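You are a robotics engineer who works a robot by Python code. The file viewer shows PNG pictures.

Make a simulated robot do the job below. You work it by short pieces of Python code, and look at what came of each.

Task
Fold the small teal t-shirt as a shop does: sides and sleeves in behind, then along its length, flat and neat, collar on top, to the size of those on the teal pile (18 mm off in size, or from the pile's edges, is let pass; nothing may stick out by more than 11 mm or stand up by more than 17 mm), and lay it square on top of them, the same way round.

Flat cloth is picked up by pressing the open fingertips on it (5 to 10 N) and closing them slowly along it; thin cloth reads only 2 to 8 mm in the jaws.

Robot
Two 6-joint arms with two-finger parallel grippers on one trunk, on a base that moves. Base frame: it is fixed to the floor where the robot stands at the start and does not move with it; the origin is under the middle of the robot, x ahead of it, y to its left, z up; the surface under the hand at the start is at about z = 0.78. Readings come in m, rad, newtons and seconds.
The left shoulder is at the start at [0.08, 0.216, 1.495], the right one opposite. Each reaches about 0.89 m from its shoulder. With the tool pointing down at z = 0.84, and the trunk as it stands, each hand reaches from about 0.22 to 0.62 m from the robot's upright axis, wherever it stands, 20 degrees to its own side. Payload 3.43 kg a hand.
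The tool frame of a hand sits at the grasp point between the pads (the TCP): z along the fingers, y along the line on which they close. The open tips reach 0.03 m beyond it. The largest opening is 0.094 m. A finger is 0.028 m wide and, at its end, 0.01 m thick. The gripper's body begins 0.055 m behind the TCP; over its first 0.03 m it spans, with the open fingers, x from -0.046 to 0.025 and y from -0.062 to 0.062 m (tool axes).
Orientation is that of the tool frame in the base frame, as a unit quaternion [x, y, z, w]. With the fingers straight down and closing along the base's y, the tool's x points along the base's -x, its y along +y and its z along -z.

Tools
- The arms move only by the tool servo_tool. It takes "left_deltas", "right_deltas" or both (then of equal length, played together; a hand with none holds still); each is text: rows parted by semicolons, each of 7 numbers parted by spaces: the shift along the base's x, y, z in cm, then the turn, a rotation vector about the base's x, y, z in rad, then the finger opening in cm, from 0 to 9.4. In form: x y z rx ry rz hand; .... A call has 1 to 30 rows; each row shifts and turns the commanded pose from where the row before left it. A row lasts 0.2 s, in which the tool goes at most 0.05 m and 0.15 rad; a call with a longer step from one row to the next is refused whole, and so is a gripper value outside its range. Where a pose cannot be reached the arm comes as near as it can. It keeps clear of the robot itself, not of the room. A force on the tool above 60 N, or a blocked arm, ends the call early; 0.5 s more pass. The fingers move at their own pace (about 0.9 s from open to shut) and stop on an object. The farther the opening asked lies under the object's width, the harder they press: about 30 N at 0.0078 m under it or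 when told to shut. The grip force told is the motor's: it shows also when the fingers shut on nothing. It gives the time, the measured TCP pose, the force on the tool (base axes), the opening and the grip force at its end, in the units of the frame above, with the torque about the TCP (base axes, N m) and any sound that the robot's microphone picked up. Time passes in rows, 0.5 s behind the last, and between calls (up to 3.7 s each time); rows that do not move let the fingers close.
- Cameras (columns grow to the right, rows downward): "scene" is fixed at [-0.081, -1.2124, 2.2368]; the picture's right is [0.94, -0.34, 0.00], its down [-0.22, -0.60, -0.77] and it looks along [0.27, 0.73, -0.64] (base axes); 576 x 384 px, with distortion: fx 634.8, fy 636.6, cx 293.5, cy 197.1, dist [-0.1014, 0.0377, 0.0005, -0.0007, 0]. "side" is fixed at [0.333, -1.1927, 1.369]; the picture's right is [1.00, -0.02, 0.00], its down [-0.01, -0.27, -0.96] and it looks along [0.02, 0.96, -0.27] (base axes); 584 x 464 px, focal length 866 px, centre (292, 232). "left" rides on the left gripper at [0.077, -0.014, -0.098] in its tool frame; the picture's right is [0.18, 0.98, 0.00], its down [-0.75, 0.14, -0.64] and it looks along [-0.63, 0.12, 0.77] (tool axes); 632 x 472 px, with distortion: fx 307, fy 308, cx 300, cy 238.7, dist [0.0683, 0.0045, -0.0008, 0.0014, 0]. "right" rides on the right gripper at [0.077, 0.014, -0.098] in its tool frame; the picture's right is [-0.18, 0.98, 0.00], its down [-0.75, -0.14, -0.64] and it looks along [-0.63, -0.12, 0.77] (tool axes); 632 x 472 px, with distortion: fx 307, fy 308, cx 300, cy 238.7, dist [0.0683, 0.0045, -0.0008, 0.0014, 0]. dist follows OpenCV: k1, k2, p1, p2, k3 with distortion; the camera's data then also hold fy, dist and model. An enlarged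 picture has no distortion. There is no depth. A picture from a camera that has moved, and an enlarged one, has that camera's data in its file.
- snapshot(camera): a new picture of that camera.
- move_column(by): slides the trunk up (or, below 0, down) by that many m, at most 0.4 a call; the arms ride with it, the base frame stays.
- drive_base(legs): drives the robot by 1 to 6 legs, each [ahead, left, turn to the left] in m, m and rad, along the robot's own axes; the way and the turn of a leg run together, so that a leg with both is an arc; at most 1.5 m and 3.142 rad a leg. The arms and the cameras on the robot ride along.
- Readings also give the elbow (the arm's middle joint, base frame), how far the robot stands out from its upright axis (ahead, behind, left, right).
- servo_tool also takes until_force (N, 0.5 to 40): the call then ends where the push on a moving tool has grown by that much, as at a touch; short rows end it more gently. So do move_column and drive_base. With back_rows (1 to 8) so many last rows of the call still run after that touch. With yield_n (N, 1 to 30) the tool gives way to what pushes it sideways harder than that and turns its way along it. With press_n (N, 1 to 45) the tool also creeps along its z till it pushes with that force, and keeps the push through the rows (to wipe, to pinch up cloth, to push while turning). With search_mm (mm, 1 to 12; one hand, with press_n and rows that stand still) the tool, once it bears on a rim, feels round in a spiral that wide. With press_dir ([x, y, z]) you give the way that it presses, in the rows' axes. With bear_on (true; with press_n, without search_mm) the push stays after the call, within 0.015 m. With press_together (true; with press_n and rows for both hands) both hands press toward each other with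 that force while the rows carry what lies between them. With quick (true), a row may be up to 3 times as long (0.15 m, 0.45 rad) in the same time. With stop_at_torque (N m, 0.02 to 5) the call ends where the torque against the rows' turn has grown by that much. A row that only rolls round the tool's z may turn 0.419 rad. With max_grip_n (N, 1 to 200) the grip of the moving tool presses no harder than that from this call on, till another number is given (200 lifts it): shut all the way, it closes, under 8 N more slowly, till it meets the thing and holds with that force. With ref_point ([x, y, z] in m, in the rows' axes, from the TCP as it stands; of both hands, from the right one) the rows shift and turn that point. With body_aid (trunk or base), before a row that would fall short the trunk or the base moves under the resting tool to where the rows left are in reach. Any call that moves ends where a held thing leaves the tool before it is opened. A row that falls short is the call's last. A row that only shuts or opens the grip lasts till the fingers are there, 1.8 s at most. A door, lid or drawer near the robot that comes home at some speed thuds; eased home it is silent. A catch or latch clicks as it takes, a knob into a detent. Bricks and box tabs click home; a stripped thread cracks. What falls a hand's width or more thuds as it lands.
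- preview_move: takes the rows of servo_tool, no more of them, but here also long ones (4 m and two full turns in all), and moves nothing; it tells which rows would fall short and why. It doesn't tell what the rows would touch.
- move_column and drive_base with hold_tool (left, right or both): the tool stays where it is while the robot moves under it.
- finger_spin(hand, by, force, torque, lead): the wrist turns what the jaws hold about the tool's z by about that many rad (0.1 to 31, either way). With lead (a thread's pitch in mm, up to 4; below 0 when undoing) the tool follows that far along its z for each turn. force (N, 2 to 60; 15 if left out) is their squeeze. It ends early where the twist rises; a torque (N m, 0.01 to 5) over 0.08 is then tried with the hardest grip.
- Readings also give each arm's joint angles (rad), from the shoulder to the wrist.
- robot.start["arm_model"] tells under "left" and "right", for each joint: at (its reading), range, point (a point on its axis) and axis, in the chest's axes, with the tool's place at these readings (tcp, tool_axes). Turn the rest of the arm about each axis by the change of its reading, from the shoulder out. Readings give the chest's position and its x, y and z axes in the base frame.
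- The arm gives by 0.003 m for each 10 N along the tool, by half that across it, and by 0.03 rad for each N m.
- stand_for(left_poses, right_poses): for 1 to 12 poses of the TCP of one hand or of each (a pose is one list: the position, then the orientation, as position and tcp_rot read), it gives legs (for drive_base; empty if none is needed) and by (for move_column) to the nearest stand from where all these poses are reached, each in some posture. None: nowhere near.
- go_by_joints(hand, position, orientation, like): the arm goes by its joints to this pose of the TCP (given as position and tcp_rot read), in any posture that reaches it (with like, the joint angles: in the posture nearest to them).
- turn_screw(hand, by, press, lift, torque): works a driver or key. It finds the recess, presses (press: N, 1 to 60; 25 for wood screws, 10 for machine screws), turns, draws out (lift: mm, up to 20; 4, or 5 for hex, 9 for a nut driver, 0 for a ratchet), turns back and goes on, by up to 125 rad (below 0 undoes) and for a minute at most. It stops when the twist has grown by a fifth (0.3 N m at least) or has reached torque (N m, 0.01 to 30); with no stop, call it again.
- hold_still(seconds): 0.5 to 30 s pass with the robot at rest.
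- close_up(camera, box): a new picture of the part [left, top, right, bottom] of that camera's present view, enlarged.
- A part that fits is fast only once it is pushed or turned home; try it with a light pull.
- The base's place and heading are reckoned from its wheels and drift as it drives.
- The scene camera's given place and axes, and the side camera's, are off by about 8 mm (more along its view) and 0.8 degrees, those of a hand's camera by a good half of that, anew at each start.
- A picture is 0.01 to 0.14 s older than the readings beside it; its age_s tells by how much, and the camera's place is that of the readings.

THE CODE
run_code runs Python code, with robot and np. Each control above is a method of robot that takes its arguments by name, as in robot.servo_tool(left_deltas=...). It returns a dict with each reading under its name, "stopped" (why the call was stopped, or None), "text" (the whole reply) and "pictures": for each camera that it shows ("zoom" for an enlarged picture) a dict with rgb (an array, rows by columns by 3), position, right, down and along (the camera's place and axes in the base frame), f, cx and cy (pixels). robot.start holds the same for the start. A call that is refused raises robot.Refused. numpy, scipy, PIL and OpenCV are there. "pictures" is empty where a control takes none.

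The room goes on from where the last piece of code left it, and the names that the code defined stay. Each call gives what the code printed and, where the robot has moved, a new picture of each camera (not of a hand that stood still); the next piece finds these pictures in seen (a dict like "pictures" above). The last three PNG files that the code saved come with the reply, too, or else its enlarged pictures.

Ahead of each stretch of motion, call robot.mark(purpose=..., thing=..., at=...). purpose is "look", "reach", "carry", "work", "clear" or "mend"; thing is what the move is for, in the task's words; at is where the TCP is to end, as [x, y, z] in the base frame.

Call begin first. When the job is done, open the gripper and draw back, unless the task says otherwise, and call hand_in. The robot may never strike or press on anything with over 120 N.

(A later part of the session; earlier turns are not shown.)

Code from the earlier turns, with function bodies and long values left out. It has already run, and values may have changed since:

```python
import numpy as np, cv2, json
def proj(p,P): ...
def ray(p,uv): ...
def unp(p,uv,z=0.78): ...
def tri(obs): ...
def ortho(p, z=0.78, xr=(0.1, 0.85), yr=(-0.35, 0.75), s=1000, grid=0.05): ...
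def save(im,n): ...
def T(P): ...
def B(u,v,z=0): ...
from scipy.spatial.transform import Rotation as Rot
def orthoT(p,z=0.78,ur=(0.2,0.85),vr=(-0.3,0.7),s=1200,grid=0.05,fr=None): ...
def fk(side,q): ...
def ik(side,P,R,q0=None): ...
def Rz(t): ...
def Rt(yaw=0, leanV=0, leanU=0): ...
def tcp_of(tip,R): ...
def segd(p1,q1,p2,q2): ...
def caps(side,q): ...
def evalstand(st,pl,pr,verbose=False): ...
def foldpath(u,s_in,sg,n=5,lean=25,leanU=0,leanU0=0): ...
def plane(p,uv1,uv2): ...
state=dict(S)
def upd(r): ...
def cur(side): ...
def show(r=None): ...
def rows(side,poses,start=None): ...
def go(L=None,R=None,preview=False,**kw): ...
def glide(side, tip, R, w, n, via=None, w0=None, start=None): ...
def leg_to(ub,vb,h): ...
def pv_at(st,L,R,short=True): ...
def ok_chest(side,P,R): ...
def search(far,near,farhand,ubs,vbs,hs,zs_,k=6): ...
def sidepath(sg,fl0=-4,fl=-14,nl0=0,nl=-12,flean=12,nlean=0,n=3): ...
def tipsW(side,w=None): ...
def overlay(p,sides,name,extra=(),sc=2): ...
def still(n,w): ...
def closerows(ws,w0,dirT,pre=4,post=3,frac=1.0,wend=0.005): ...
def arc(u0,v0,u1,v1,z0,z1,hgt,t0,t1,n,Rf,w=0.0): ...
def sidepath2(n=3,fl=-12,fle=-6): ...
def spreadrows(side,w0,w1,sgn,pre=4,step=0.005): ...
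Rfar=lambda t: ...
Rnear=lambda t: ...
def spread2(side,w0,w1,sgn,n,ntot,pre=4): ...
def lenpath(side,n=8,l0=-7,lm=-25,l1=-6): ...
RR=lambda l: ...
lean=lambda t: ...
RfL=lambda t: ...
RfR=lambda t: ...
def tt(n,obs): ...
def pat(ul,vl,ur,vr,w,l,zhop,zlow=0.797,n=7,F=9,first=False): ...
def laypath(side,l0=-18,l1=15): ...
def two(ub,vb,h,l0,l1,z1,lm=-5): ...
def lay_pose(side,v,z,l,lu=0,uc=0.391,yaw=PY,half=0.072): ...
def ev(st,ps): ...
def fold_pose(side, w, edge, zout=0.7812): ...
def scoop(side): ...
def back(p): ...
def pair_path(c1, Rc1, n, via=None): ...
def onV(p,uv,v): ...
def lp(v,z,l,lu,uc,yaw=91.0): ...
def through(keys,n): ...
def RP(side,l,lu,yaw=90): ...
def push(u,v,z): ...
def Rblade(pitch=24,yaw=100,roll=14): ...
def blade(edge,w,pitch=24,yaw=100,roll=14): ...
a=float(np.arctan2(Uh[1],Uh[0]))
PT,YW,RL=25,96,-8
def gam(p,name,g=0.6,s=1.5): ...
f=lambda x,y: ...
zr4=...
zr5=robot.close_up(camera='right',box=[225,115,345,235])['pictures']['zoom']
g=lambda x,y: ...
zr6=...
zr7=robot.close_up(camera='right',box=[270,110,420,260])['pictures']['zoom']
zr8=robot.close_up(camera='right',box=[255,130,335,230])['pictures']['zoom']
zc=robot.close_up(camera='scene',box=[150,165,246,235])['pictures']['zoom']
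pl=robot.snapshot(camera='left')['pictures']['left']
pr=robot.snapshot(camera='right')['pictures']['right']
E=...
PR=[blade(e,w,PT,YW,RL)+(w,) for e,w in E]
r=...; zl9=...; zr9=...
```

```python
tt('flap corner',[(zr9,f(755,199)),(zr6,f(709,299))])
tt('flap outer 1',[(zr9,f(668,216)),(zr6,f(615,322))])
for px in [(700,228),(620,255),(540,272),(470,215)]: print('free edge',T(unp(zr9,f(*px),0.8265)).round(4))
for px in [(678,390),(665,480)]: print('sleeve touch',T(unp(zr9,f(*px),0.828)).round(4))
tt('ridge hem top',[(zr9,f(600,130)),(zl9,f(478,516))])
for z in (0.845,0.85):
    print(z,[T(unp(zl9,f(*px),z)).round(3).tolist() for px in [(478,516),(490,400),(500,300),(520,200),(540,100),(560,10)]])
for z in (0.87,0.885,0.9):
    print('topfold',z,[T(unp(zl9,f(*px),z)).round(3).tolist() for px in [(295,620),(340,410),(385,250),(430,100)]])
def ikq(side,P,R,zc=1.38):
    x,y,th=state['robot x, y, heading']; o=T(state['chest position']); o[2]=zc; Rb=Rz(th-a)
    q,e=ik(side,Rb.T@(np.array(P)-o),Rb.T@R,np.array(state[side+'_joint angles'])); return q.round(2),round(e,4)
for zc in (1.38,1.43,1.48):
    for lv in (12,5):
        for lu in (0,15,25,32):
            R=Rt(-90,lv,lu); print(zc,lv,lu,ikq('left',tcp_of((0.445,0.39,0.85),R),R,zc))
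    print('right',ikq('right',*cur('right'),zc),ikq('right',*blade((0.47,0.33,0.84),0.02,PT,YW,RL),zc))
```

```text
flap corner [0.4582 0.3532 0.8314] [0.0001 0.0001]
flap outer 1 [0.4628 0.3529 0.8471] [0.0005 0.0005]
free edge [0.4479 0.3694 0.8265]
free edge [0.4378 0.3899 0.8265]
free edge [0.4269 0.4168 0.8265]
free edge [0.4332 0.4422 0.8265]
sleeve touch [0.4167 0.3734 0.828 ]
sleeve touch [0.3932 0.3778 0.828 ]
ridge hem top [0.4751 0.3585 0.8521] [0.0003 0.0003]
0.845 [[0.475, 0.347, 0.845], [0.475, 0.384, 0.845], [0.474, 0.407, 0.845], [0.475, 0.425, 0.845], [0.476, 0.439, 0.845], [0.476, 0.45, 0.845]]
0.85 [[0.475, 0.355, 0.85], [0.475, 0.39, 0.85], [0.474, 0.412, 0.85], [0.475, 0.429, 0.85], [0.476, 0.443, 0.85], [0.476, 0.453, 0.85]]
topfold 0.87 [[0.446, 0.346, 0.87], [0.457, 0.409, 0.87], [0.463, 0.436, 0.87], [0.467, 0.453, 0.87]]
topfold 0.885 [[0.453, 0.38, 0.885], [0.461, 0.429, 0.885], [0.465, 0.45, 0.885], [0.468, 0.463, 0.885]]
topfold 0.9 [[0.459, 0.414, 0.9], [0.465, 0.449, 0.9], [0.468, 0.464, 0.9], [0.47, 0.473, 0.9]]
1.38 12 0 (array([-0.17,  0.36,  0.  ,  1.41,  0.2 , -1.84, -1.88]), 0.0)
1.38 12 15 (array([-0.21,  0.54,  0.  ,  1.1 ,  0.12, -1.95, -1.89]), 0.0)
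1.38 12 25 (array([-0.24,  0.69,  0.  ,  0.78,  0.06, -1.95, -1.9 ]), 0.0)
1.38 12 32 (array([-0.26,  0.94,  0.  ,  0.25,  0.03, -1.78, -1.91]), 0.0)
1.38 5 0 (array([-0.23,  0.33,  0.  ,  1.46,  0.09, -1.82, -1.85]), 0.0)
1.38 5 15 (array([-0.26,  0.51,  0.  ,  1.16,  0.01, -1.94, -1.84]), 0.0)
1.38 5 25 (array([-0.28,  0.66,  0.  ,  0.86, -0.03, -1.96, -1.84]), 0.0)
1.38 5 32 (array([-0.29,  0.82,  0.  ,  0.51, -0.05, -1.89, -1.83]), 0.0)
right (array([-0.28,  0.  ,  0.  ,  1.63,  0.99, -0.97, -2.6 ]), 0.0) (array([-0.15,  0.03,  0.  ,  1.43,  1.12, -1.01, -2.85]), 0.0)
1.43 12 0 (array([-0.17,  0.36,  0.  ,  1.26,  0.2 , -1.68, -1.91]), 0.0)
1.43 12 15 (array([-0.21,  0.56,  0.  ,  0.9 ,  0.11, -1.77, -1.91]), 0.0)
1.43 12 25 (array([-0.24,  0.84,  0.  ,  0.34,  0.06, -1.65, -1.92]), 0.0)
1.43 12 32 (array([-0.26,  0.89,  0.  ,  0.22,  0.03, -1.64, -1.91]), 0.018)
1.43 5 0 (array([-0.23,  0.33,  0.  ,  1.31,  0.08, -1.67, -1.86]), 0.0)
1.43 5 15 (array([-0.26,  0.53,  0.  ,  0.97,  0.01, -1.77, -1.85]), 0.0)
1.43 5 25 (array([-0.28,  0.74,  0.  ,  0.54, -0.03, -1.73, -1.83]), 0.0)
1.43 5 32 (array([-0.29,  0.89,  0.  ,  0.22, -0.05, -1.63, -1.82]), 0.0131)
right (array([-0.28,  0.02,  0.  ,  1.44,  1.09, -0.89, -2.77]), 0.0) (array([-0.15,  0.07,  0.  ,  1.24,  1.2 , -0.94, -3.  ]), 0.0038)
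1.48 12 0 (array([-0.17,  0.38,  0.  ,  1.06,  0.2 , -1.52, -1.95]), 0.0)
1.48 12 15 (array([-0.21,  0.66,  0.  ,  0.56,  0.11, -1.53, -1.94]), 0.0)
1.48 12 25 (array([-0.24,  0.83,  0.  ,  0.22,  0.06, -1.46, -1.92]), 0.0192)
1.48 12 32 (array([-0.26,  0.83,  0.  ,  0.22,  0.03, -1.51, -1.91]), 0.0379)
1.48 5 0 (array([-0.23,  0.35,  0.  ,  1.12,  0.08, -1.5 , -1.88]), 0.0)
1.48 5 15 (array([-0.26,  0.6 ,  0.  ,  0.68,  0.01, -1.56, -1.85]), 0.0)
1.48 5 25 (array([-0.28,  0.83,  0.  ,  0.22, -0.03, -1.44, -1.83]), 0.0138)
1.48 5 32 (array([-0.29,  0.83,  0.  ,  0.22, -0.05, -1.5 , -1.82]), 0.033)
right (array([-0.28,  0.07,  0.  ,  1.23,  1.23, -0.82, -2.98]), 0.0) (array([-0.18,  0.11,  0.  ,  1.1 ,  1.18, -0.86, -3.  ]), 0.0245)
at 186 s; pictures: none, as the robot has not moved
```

```python
def lp(u,v,z,lu,w,lv=10):
    R=Rt(-90,lv,lu); return (tcp_of((u,v,z),R),R,w)
PL=[lp(0.491,0.395,0.836,2,0,11.5),lp(0.494,0.392,0.846,6,0,11),lp(0.494,0.387,0.856,10,0.008),lp(0.490,0.382,0.860,14,0.02),lp(0.485,0.378,0.858,17,0.03),lp(0.483,0.377,0.855,18,0.032)]
robot.mark(purpose='mend',thing='small teal t-shirt',at=list(B(*PL[-1][0])))
r=go(PL,None,preview=True)
if 'every row' in r['text']:
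    r=go(PL,None)
    zr10=robot.close_up(camera='right',box=[260,0,500,200])['pictures']['zoom']
    zl10=robot.close_up(camera='left',box=[180,90,430,340])['pictures']['zoom']
    gam(zr10,'a.png',0.55); gam(zl10,'b.png',0.8)
```

```text
every row is in reach
stopped: None
left tip [0.4824 0.377  0.8548] z [-0.311 -0.163 -0.936] y [ 0.95  -0.058 -0.305] F [-1.1 -0.2  0.5] w 0.0324 g 0.0
right tip [0.4365 0.3692 0.8998] z [-0.098  0.9   -0.424] y [-0.091 -0.433 -0.897] F [ 0.9 -3.   0.7] w 0.002 g 30.0
base [0.0181, 0.0496, 0.852] chest [0.0191, 0.0537, 1.3801] t 187.1
a.png (948, 708)
b.png (948, 708)
at 187 s; pictures: scene, left, side, a.png, b.png
```

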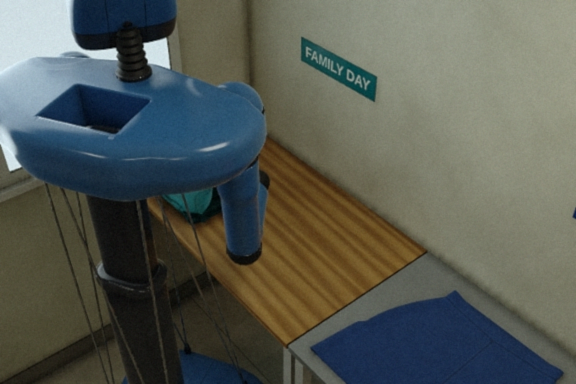

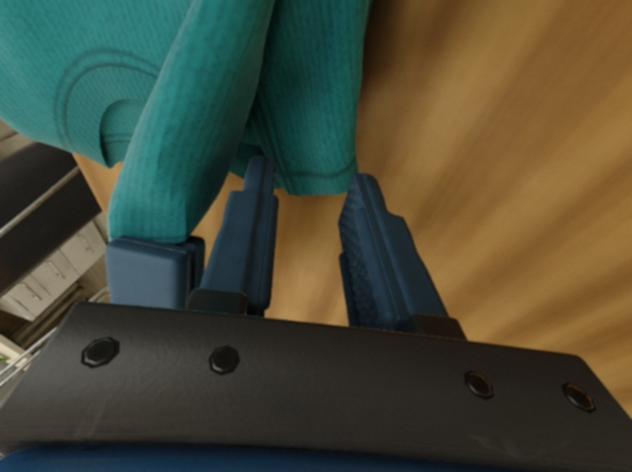

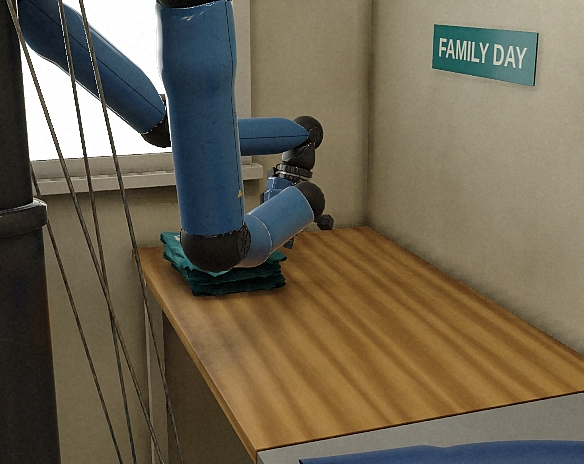

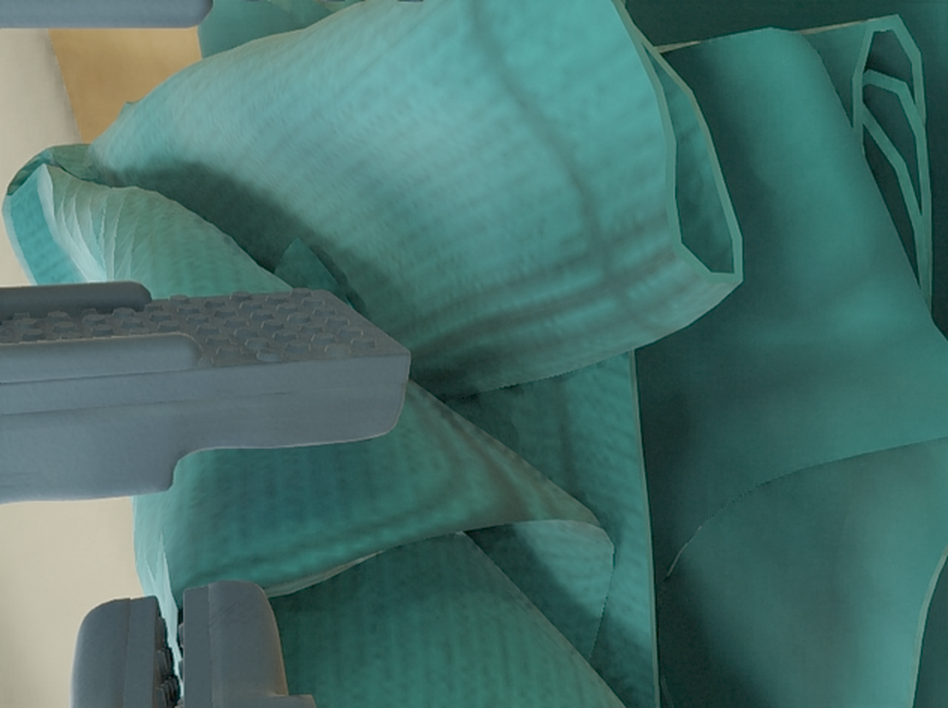

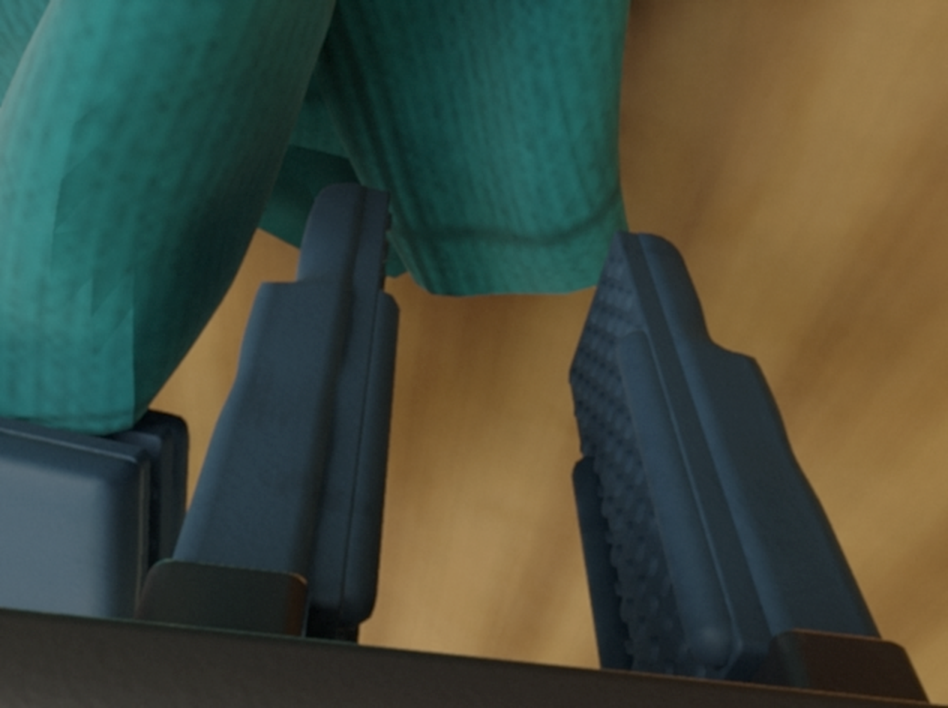

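```python
tt('hem top inner',[(zr10,f(682,245)),(zl10,f(432,294))])
tt('hem nose',[(zr10,f(622,5)),(zl10,f(590,287))])
for px in [(740,282),(635,350),(540,380),(450,395)]: print('free edge',T(unp(zr10,f(*px),0.8265)).round(4))
for px in [(628,230),(620,120),(628,10)]: print('nose',T(unp(zl10,f(*px),0.83)).round(4))
for px in [(400,240),(350,140),(315,60)]: print('edge L',T(unp(zl10,f(*px),0.828)).round(4))
p,R=cur('left'); tp=p+0.03*R[:,2]
for s in (-1,1):
    for sx in (-1,1):
        c=tp+s*R[:,1]*0.0162+sx*R[:,0]*0.012; print(s,sx,c.round(4),(proj(zl10,B(*c))*1.5).round(0),(proj(zr10,B(*c))*1.5).round(0))
pr=robot.snapshot(camera='right')['pictures']['right']; gam(pr,'a.png',0.6,2)
```

```text
hem top inner [0.4702 0.3536 0.8338] [0.0036 0.0036]
hem nose [0.4959 0.3656 0.8318] [0.0078 0.0078]
free edge [0.4593 0.3531 0.8265]
free edge [0.447  0.3702 0.8265]
free edge [0.4372 0.3906 0.8265]
free edge [0.4277 0.4154 0.8265]
nose [0.5069 0.3811 0.83  ]
nose [0.5002 0.4006 0.83  ]
nose [0.4968 0.4175 0.83  ]
edge L [0.464  0.3612 0.828 ]
edge L [0.4524 0.3802 0.828 ]
edge L [0.4453 0.3939 0.828 ]
-1 -1 [0.4669 0.3661 0.8618] [344. 331.] [412. 322.]
-1 1 [0.467  0.3898 0.8577] [359. 205.] [334. 267.]
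1 -1 [0.4977 0.3643 0.8519] [527. 359.] [464. -35.]
1 1 [0.4978 0.3879 0.8478] [561. 240.] [367. -50.]
a.png (1264, 944)
at 187 s; pictures: a.png
```

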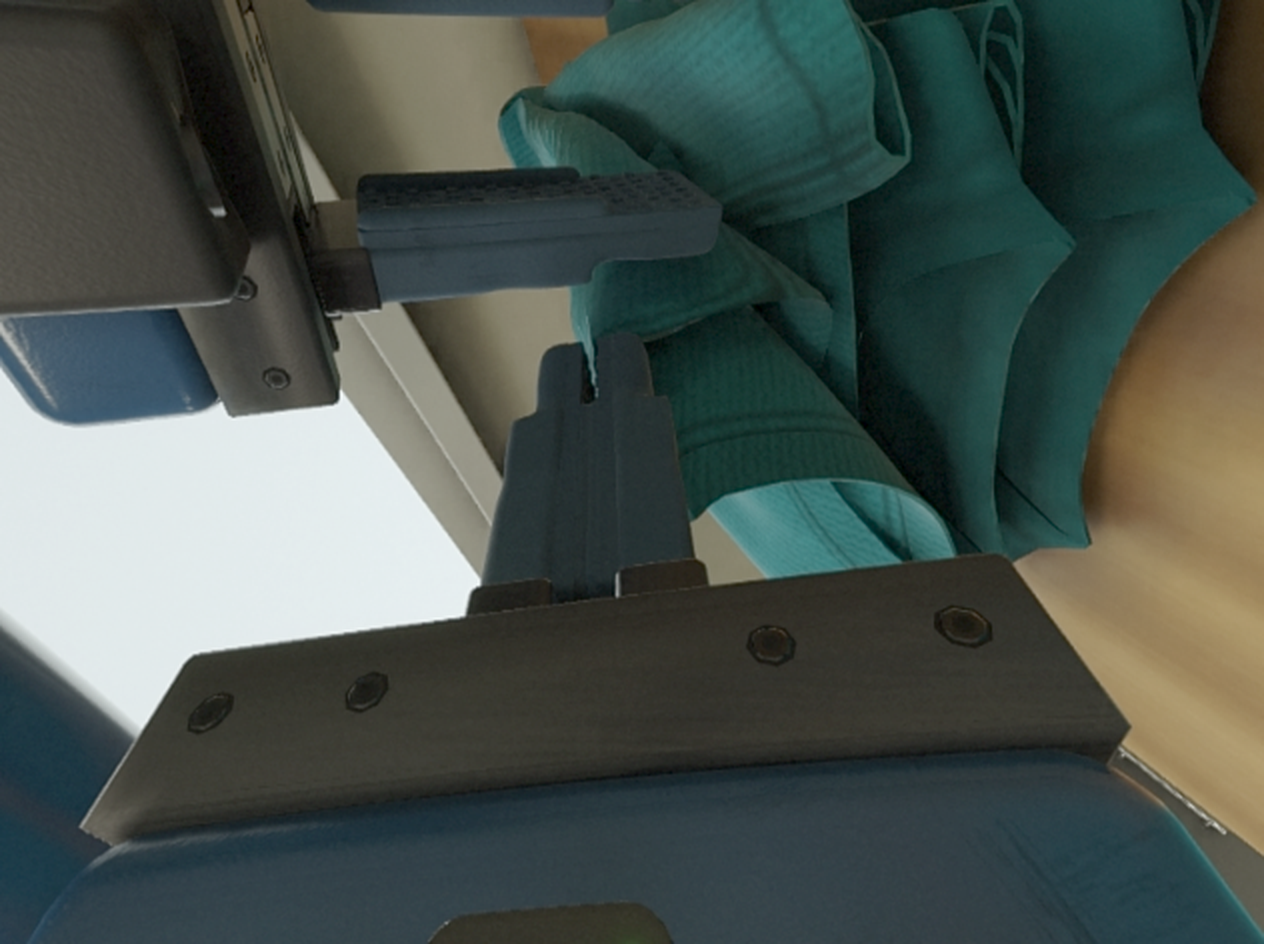

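```python
PL=[lp(0.482,0.381,0.853,20,0.016,9),lp(0.481,0.385,0.850,22,0.0,8),lp(0.480,0.386,0.846,22,0.0,8),lp(0.479,0.386,0.840,22,0,8),lp(0.477,0.386,0.835,22,0,8)]
PL+=[lp(0.477-0.005*i,0.386+0.0006*i,0.8343,22,0,8) for i in range(1,6)]
robot.mark(purpose='mend',thing='small teal t-shirt',at=list(B(*PL[-1][0])))
r=go(PL,None,preview=True)
if 'every row' in r['text']:
    r=go(PL,None,until_force=7)
    zr11=robot.close_up(camera='right',box=[260,0,500,200])['pictures']['zoom']
    zl11=robot.close_up(camera='left',box=[180,90,430,340])['pictures']['zoom']
    gam(zr11,'a.png',0.55); gam(zl11,'b.png',0.8)
```

```text
every row is in reach
stopped: None
left tip [0.4527 0.3894 0.8343] z [-0.379 -0.131 -0.916] y [ 0.925 -0.053 -0.375] F [-0.3 -0.7  0.7] w 0.0 g 20.4
right tip [0.4365 0.3692 0.8998] z [-0.097  0.9   -0.424] y [-0.093 -0.432 -0.897] F [ 0.9 -2.9  0.8] w 0.002 g 30.5
base [0.0181, 0.0496, 0.852] chest [0.0191, 0.0537, 1.3801] t 189.7
a.png (948, 708)
b.png (948, 708)
at 190 s; pictures: scene, left, side, a.png, b.png
```

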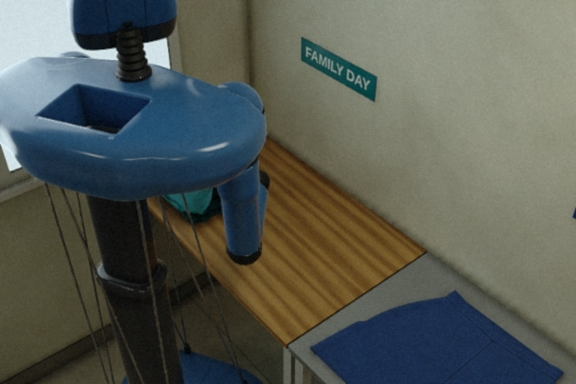

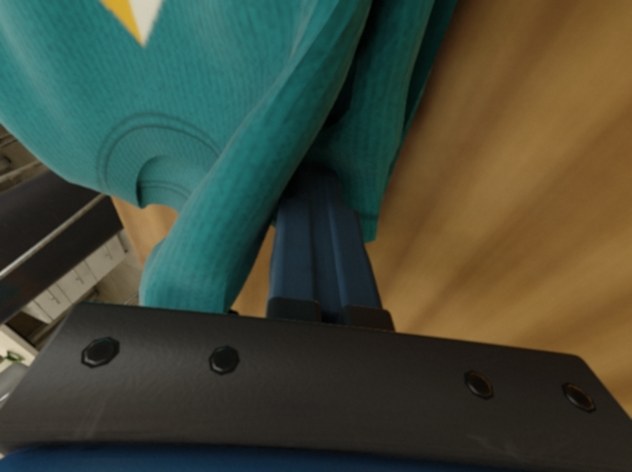

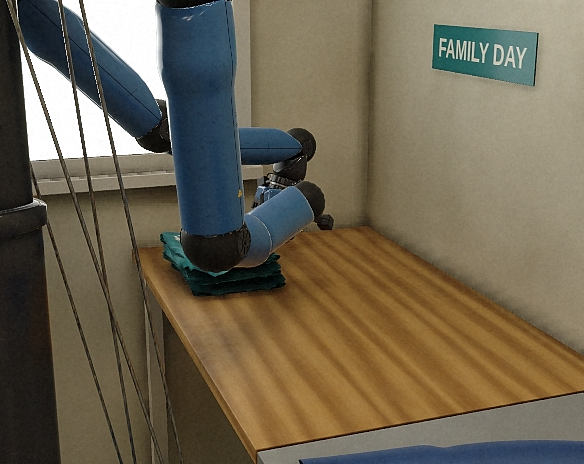

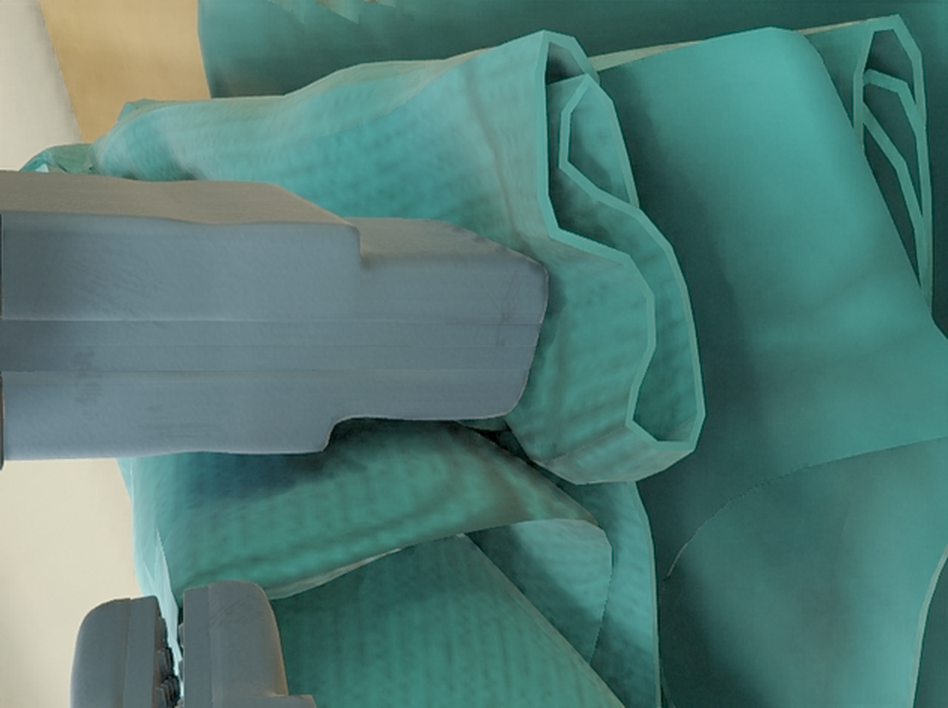

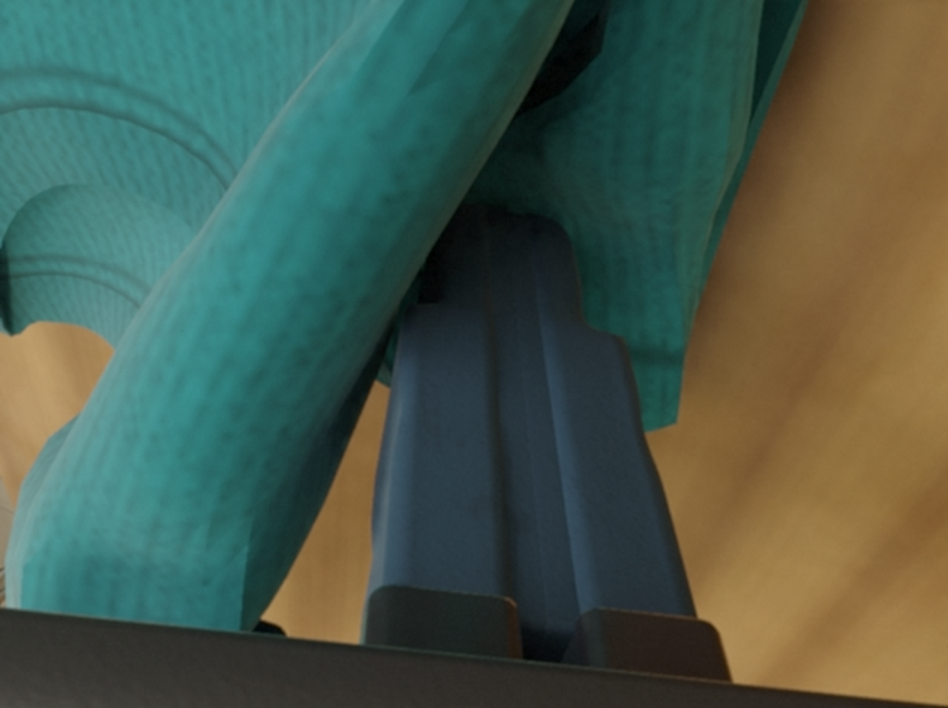

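```python
def corrL(p):
    # left camera with its mount error taken out (from where its own fingers show)
    q=dict(p); Rc=Rot.from_rotvec(np.array(p['down'])*np.radians(-1.3)).as_matrix()
    for k in ('right','down','along'): q[k]=Rc@np.array(p[k])
    return q
tt('hem nose',[(zr11,f(545,32)),(zl11,f(678,423))])
tt('hem nose c',[(zr11,f(545,32)),(corrL(zl11),f(678,423))])
for vv in (0.365,0.37,0.375): print(onV(zr11,f(548,32),vv).round(4))
for px in [(697,445),(640,480),(580,483)]: print('free edge',T(unp(zr11,f(*px),0.827)).round(4),T(unp(zr11,f(*px),0.831)).round(4))
for px in [(680,420),(690,300),(720,200),(750,130),(760,10)]: print('nose',T(unp(zl11,f(*px),0.836)).round(4),T(unp(corrL(zl11),f(*px),0.836)).round(4))
for px in [(700,290),(750,140),(805,10)]: print('pile',T(unp(zl11,f(*px),0.808)).round(4),T(unp(corrL(zl11),f(*px),0.808)).round(4))
for px in [(545,32),(470,55),(370,62),(280,97),(130,100)]:
    print(px,[onV(zr11,f(*px),vv).round(3)[[0,2]].tolist() for vv in (0.37,0.39,0.42,0.46,0.5,0.55)])
```

```text
hem nose [0.4911 0.3766 0.8335] [0.0053 0.0053]
hem nose c [0.4895 0.3758 0.834 ] [0.0036 0.0036]
[0.489  0.365  0.8421]
[0.4875 0.37   0.8382]
[0.486  0.375  0.8342]
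free edge [0.4374 0.3582 0.827 ] [0.4407 0.3541 0.831 ]
free edge [0.4284 0.3687 0.827 ] [0.4321 0.3642 0.831 ]
free edge [0.4232 0.3818 0.827 ] [0.427  0.3768 0.831 ]
nose [0.4962 0.3814 0.836 ] [0.493  0.3797 0.836 ]
nose [0.4903 0.4042 0.836 ] [0.4875 0.4028 0.836 ]
nose [0.4889 0.4207 0.836 ] [0.4864 0.4195 0.836 ]
nose [0.4892 0.431  0.836 ] [0.4867 0.4299 0.836 ]
nose [0.4852 0.4446 0.836 ] [0.4829 0.4436 0.836 ]
pile [0.4914 0.3869 0.808 ] [0.4879 0.3852 0.808 ]
pile [0.4895 0.4163 0.808 ] [0.4865 0.4149 0.808 ]
pile [0.4898 0.4366 0.808 ] [0.487  0.4353 0.808 ]
(545, 32) [[0.488, 0.839], [0.482, 0.823], [0.473, 0.799], [0.461, 0.768], [0.449, 0.737], [0.434, 0.698]]
(470, 55) [[0.489, 0.848], [0.483, 0.834], [0.474, 0.813], [0.463, 0.785], [0.451, 0.757], [0.437, 0.722]]
(370, 62) [[0.492, 0.86], [0.487, 0.848], [0.479, 0.83], [0.469, 0.806], [0.458, 0.782], [0.445, 0.752]]
(280, 97) [[0.493, 0.871], [0.488, 0.861], [0.48, 0.845], [0.47, 0.825], [0.46, 0.804], [0.447, 0.779]]
(130, 100) [[0.498, 0.886], [0.494, 0.879], [0.488, 0.867], [0.479, 0.852], [0.471, 0.837], [0.46, 0.818]]
at 190 s; pictures: none, as the robot has not moved
```

```python
PL=[lp(0.451,0.3895,0.838,22,0,8),lp(0.453,0.390,0.846,22,0,8),lp(0.464,0.391,0.856,21,0,8),lp(0.482,0.394,0.866,18,0,9),lp(0.500,0.398,0.873,14,0,10),lp(0.515,0.403,0.877,10,0,11),lp(0.525,0.408,0.879,6,0,12),lp(0.531,0.413,0.880,3,0,12),lp(0.534,0.417,0.880,1,0,12),lp(0.535,0.42,0.880,0,0,12)]
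E=[(0.437,0.369,0.900)]*3+[(0.441,0.3687,0.897),(0.449,0.368,0.891),(0.459,0.367,0.881),(0.467,0.366,0.870),(0.473,0.365,0.860),(0.476,0.3645,0.852),(0.4775,0.364,0.848)]
PR=[blade(e,0.0,PT,YW,RL)+(0.0,) for e in E]
robot.mark(purpose='mend',thing='small teal t-shirt',at=list(B(*PR[-1][0])))
r=go(PL,PR,preview=True)
if 'every row' in r['text']:
    r=go(PL,PR)
    zr12=robot.close_up(camera='right',box=[170,40,410,260])['pictures']['zoom']
    gam(zr12,'a.png',0.55)
```

```text
every row is in reach
stopped: None
left tip [0.5344 0.4199 0.8802] z [-0.005 -0.207 -0.978] y [ 1.     0.    -0.006] F [ 0.1 -0.8  1.2] w 0.0 g 21.3
right tip [0.4777 0.3636 0.8481] z [-0.095  0.902 -0.422] y [-0.092 -0.43  -0.898] F [ 1.1 -3.2  0.8] w 0.002 g 29.9
base [0.0181, 0.0496, 0.852] chest [0.0191, 0.0536, 1.3801] t 192.3
a.png (948, 708)
at 192 s; pictures: scene, right, left, side, a.png
```

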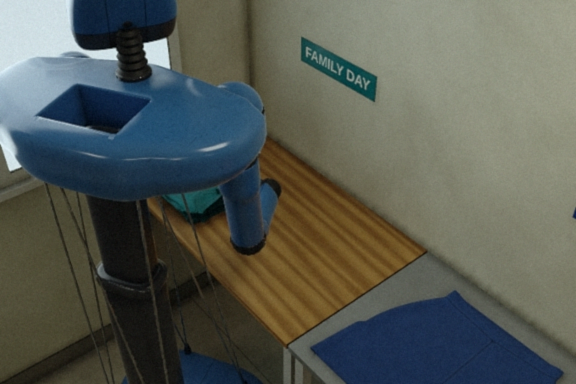

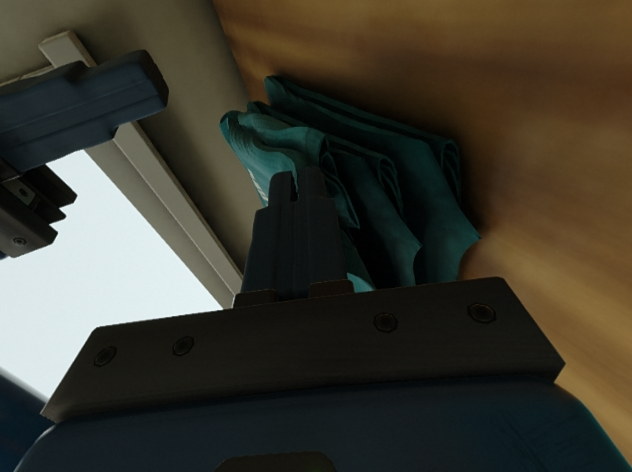

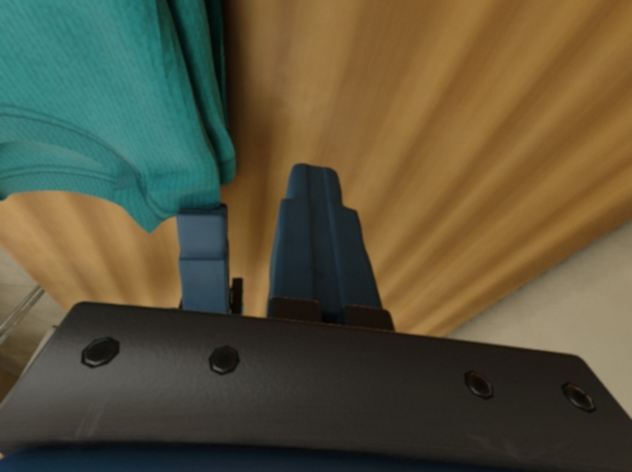

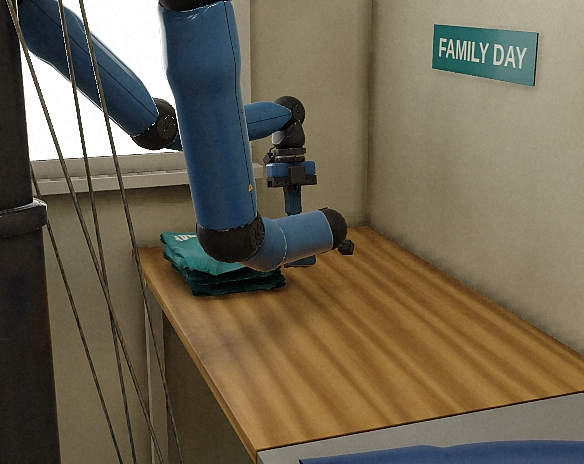

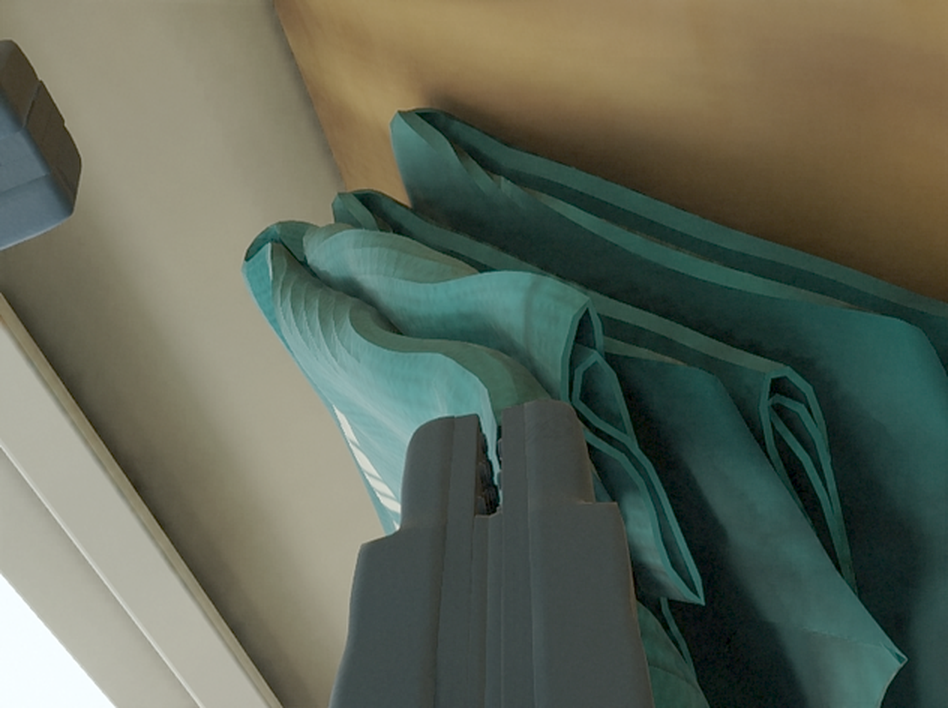

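```python
E=[((0.4775,0.364,0.8465),0.008),((0.4775,0.3635,0.846),0.015),((0.478,0.358,0.8455),0.02),((0.479,0.347,0.845),0.024),((0.481,0.330,0.846),0.026),((0.484,0.308,0.850),0.028)]
PR=[blade(e,w,PT,YW,RL)+(w,) for e,w in E]
Rend=Rt(172,-25,0)
PR+=glide('right',(0.53,0.17,0.92),Rend,0.05,9,via=[(0.49,0.24,0.87)],w0=0.028,start=PR[-1][:2])
robot.mark(purpose='clear',thing='small teal t-shirt',at=list(B(*PR[-1][0])))
r=go(None,PR,preview=True)
if 'every row' in r['text']:
    r=go(None,PR)
    zs2=robot.close_up(camera='side',box=[160,215,310,315])['pictures']['zoom']; gam(zs2,'a.png',0.75,2)
    zl12=robot.close_up(camera='left',box=[0,0,330,260])['pictures']['zoom']; gam(zl12,'b.png',0.8)
    zc2=robot.close_up(camera='scene',box=[150,165,246,235])['pictures']['zoom']; gam(zc2,'c.png',0.7)
```

```text
every row is in reach
stopped: None
left tip [0.5344 0.4201 0.88  ] z [-0.005 -0.204 -0.979] y [ 1.     0.    -0.005] F [-0.3 -1.1  1.4] w 0.0 g 21.1
right tip [0.5301 0.1703 0.9203] z [-0.     0.422 -0.907] y [-0.142 -0.898 -0.417] F [ 0.4 -2.6  0.1] w 0.05 g 0.0
base [0.0181, 0.0496, 0.852] chest [0.019, 0.0535, 1.3801] t 196.0
a.png (1168, 928)
b.png (948, 708)
c.png (864, 576)
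at 196 s; pictures: scene, right, side, a.png, b.png, c.png
```

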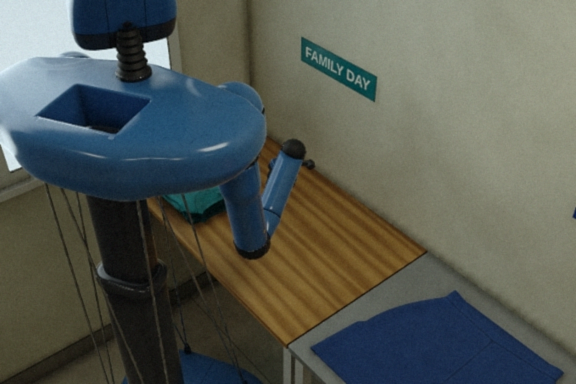

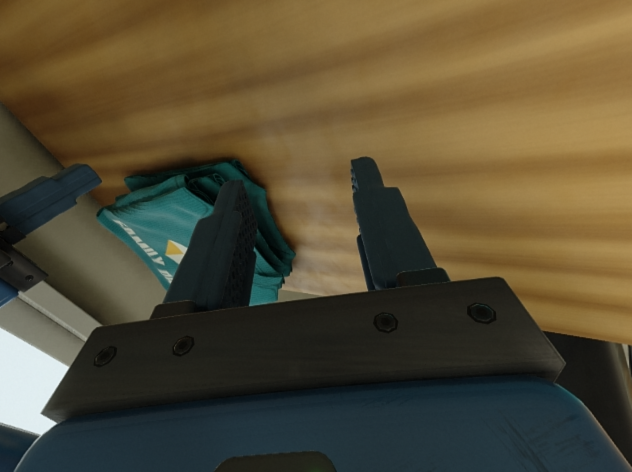

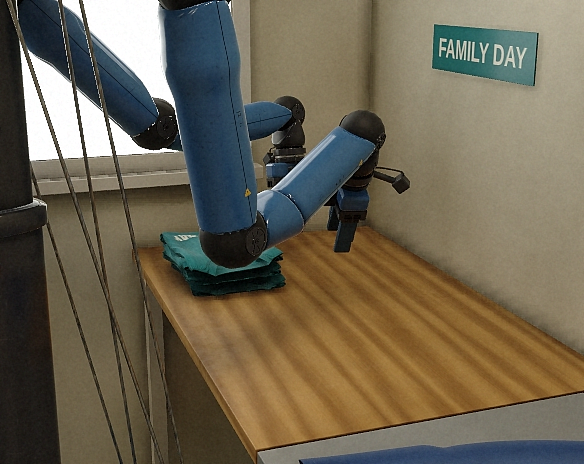

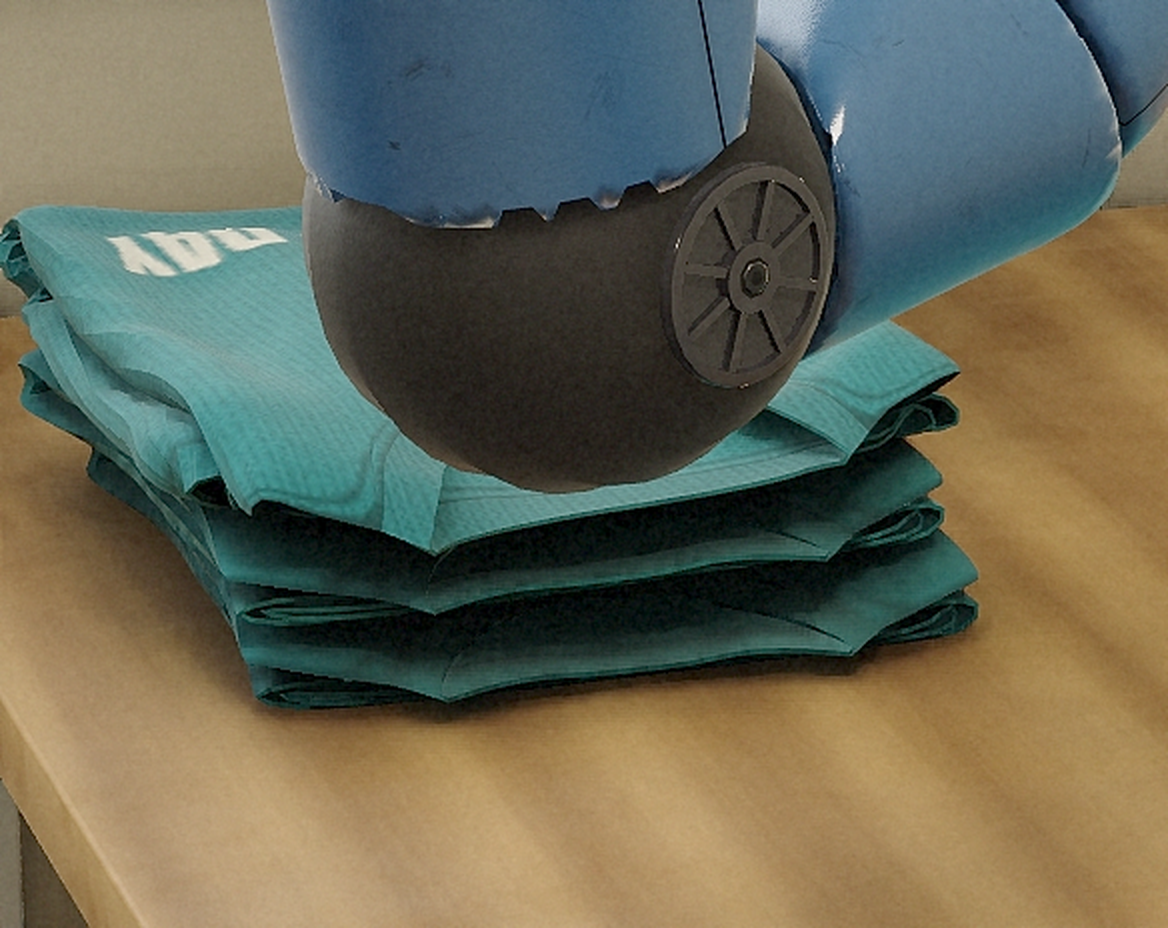

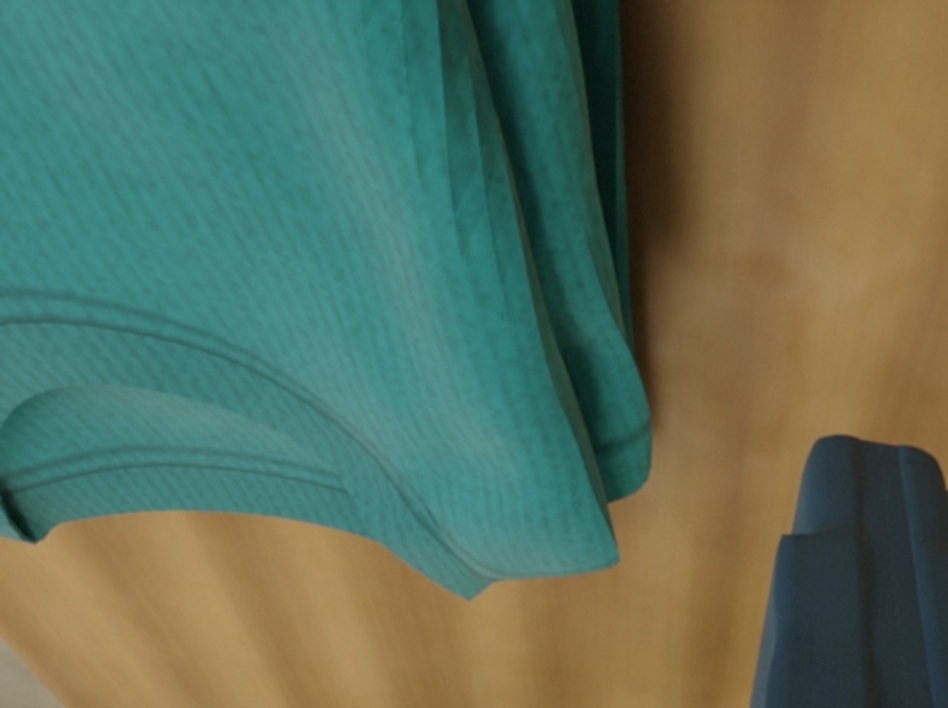

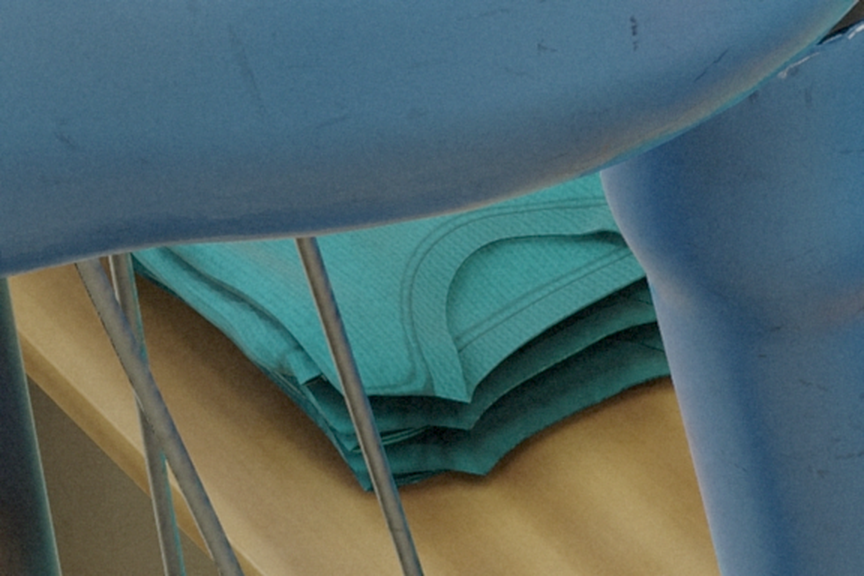

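```python
zr13=robot.close_up(camera='right',box=[80,140,320,320])['pictures']['zoom']; gam(zr13,'a.png',0.6,2)
tt('shoulder corner',[(zs2,g(959,372)),(zl12,f(618,563))])
tt('far collar tip',[(zs2,g(845,462)),(zl12,f(469,599))])
tt('near collar tip',[(zs2,g(437,553)),(zl12,f(38,542))])
tt('hem nose',[(zs2,g(959,417)),(zl12,f(649,478))])
for px in [(618,563),(585,420),(545,320),(520,200),(490,100),(468,0)]: print('top edge',T(unp(zl12,f(*px),0.842)).round(4))
for px in [(649,478),(650,410),(620,320),(600,200),(583,100),(572,0)]: print('hem edge',T(unp(zl12,f(*px),0.829)).round(4))
for px in [(630,300),(625,200),(618,0)]: print('pile',T(unp(zl12,f(*px),0.808)).round(4),T(unp(zl12,f(*px),0.788)).round(4))
```

```text
a.png (1264, 944)
shoulder corner [0.4914 0.3589 0.8413] [0.0004 0.0004]
far collar tip [0.4484 0.3244 0.8318] [0.0004 0.0004]
near collar tip [0.3345 0.3142 0.8252] [0.0031 0.0031]
hem nose [0.4959 0.3724 0.8243] [0.0003 0.0003]
top edge [0.4919 0.3595 0.842 ]
top edge [0.4857 0.4012 0.842 ]
top edge [0.4793 0.4228 0.842 ]
top edge [0.4769 0.4445 0.842 ]
top edge [0.4738 0.459  0.842 ]
top edge [0.4724 0.4717 0.842 ]
hem edge [0.4969 0.3766 0.829 ]
hem edge [0.4968 0.3964 0.829 ]
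hem edge [0.4905 0.4172 0.829 ]
hem edge [0.4872 0.4406 0.829 ]
hem edge [0.4849 0.4566 0.829 ]
hem edge [0.4838 0.4704 0.829 ]
pile [0.4886 0.4089 0.808 ] [0.4849 0.3965 0.788 ]
pile [0.4876 0.431  0.808 ] [0.4838 0.421  0.788 ]
pile [0.4867 0.4653 0.808 ] [0.4827 0.4591 0.788 ]
at 196 s; pictures: a.png
```

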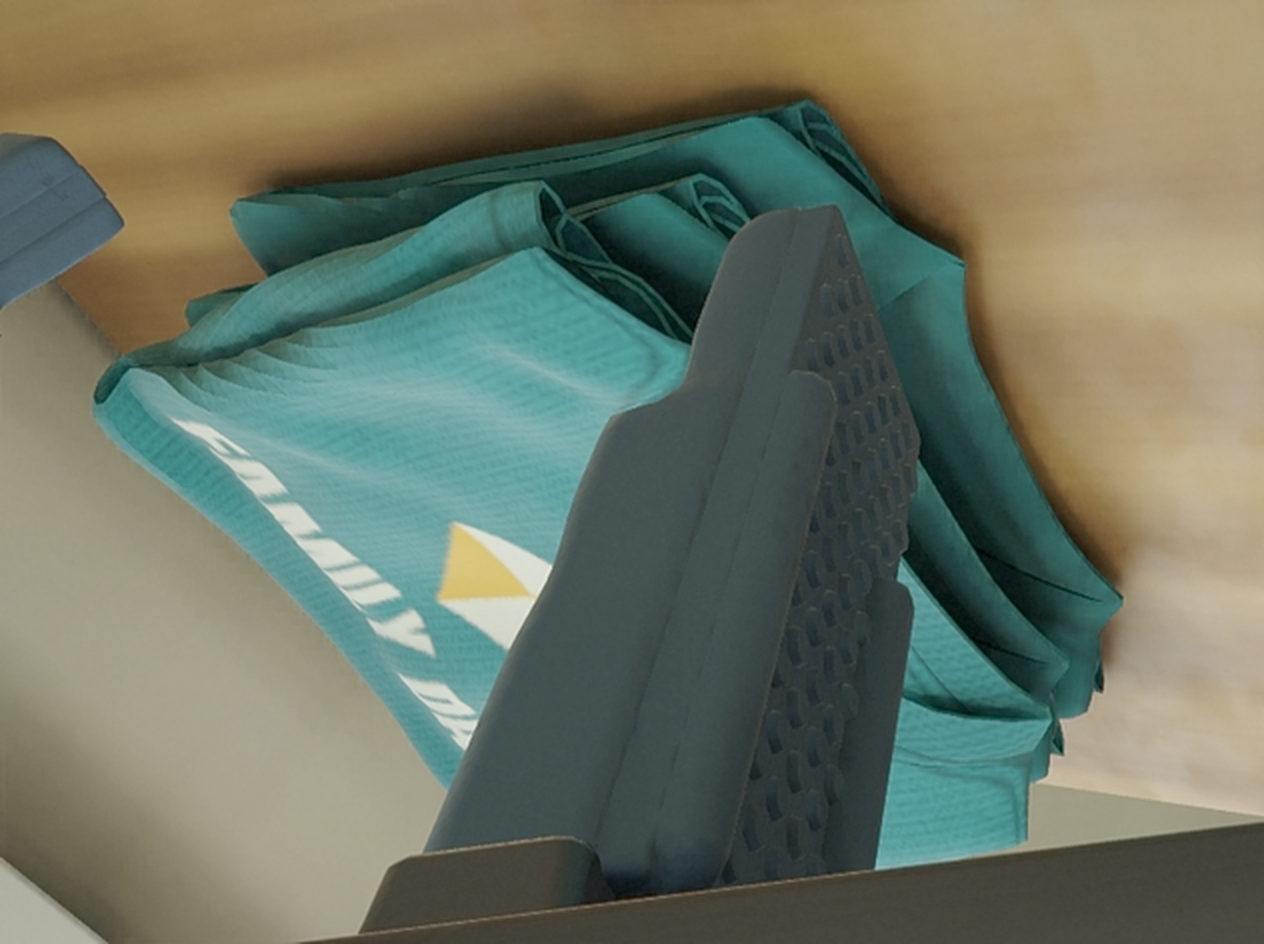

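```python
tt('hem nose',[(zr12,f(591,293)),(zr13,g(540,182)),(zs2,g(959,417))])
tt('hem nose R only',[(zr12,f(591,293)),(zr13,g(540,182))])
tt('shoulder corner',[(zr13,g(534,248)),(zs2,g(959,372))])
tt('pile up nose',[(zr12,f(785,367)),(zr13,g(700,175)),(zr10,f(890,17))])
tt('pile up nose +side',[(zr12,f(785,367)),(zr13,g(700,175)),(zr10,f(890,17)),(zs2,g(942,513))])
tt('pile low nose',[(zr13,g(808,102)),(zr4,f(850,232)),(zs2,g(977,607))])
tt('low far tip',[(zr13,g(965,264)),(zs2,g(853,652))])
tt('low near tip',[(zr13,g(1123,600)),(zs2,g(445,700))])
tt('up near tip',[(zr13,g(1069,665)),(zs2,g(433,612))])
tt('my near tip',[(zr13,g(1052,716)),(zs2,g(437,553))])
tt('my far fold corner',[(zr13,g(97,400)),(zr12,f(244,260))])
tt('up far fold corner',[(zr13,g(188,303)),(zr12,f(337,195))])
tt('low far fold corner',[(zr13,g(232,208)),(zr12,f(395,113))])
pr=robot.snapshot(camera='right')['pictures']['right']; ps=robot.snapshot(camera='side')['pictures']['side']
for px in [(30,193),(150,184),(262,178),(262,167)]: print(px,[onV(ps,px,v_).round(3).tolist() for v_ in (0.64,0.66,0.68)])
tt('sill end',[(seen['right'] if False else pr,(0,300)),(ps,(262,167))])
```

```text
hem nose [0.4938 0.3699 0.8262] [0.001  0.0022 0.0013]
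hem nose R only [0.4887 0.3799 0.8211] [0.0003 0.0003]
shoulder corner [0.4892 0.3571 0.8441] [0.0022 0.0022]
pile up nose [0.4776 0.3551 0.8046] [0.0006 0.0013 0.0009]
pile up nose +side [0.4808 0.3502 0.808 ] [0.0007 0.0016 0.0025 0.0028]
pile low nose [0.4848 0.3311 0.7877] [0.0017 0.0016 0.002 ]
low far tip [0.4431 0.3083 0.788 ] [0.002 0.002]
low near tip [0.3366 0.3102 0.7871] [0.0014 0.0014]
up near tip [0.3355 0.3158 0.809 ] [0.0017 0.0017]
my near tip [0.336  0.312  0.8258] [0.0016 0.0016]
my far fold corner [0.4499 0.5657 0.8488] [0. 0.]
up far fold corner [0.4583 0.5556 0.8164] [0.0003 0.0003]
low far fold corner [0.4746 0.5444 0.7945] [0.0007 0.0007]
(30, 193) [[0.019, 0.64, 0.943], [0.02, 0.66, 0.938], [0.021, 0.68, 0.934]]
(150, 184) [[0.276, 0.64, 0.943], [0.279, 0.66, 0.938], [0.283, 0.68, 0.934]]
(262, 178) [[0.537, 0.64, 0.937], [0.544, 0.66, 0.932], [0.55, 0.68, 0.928]]
(262, 167) [[0.538, 0.64, 0.963], [0.544, 0.66, 0.959], [0.55, 0.68, 0.954]]
sill end [0.4786 0.4577 0.9986] [0.0037 0.0037]
at 196 s; pictures: none, as the robot has not moved
```

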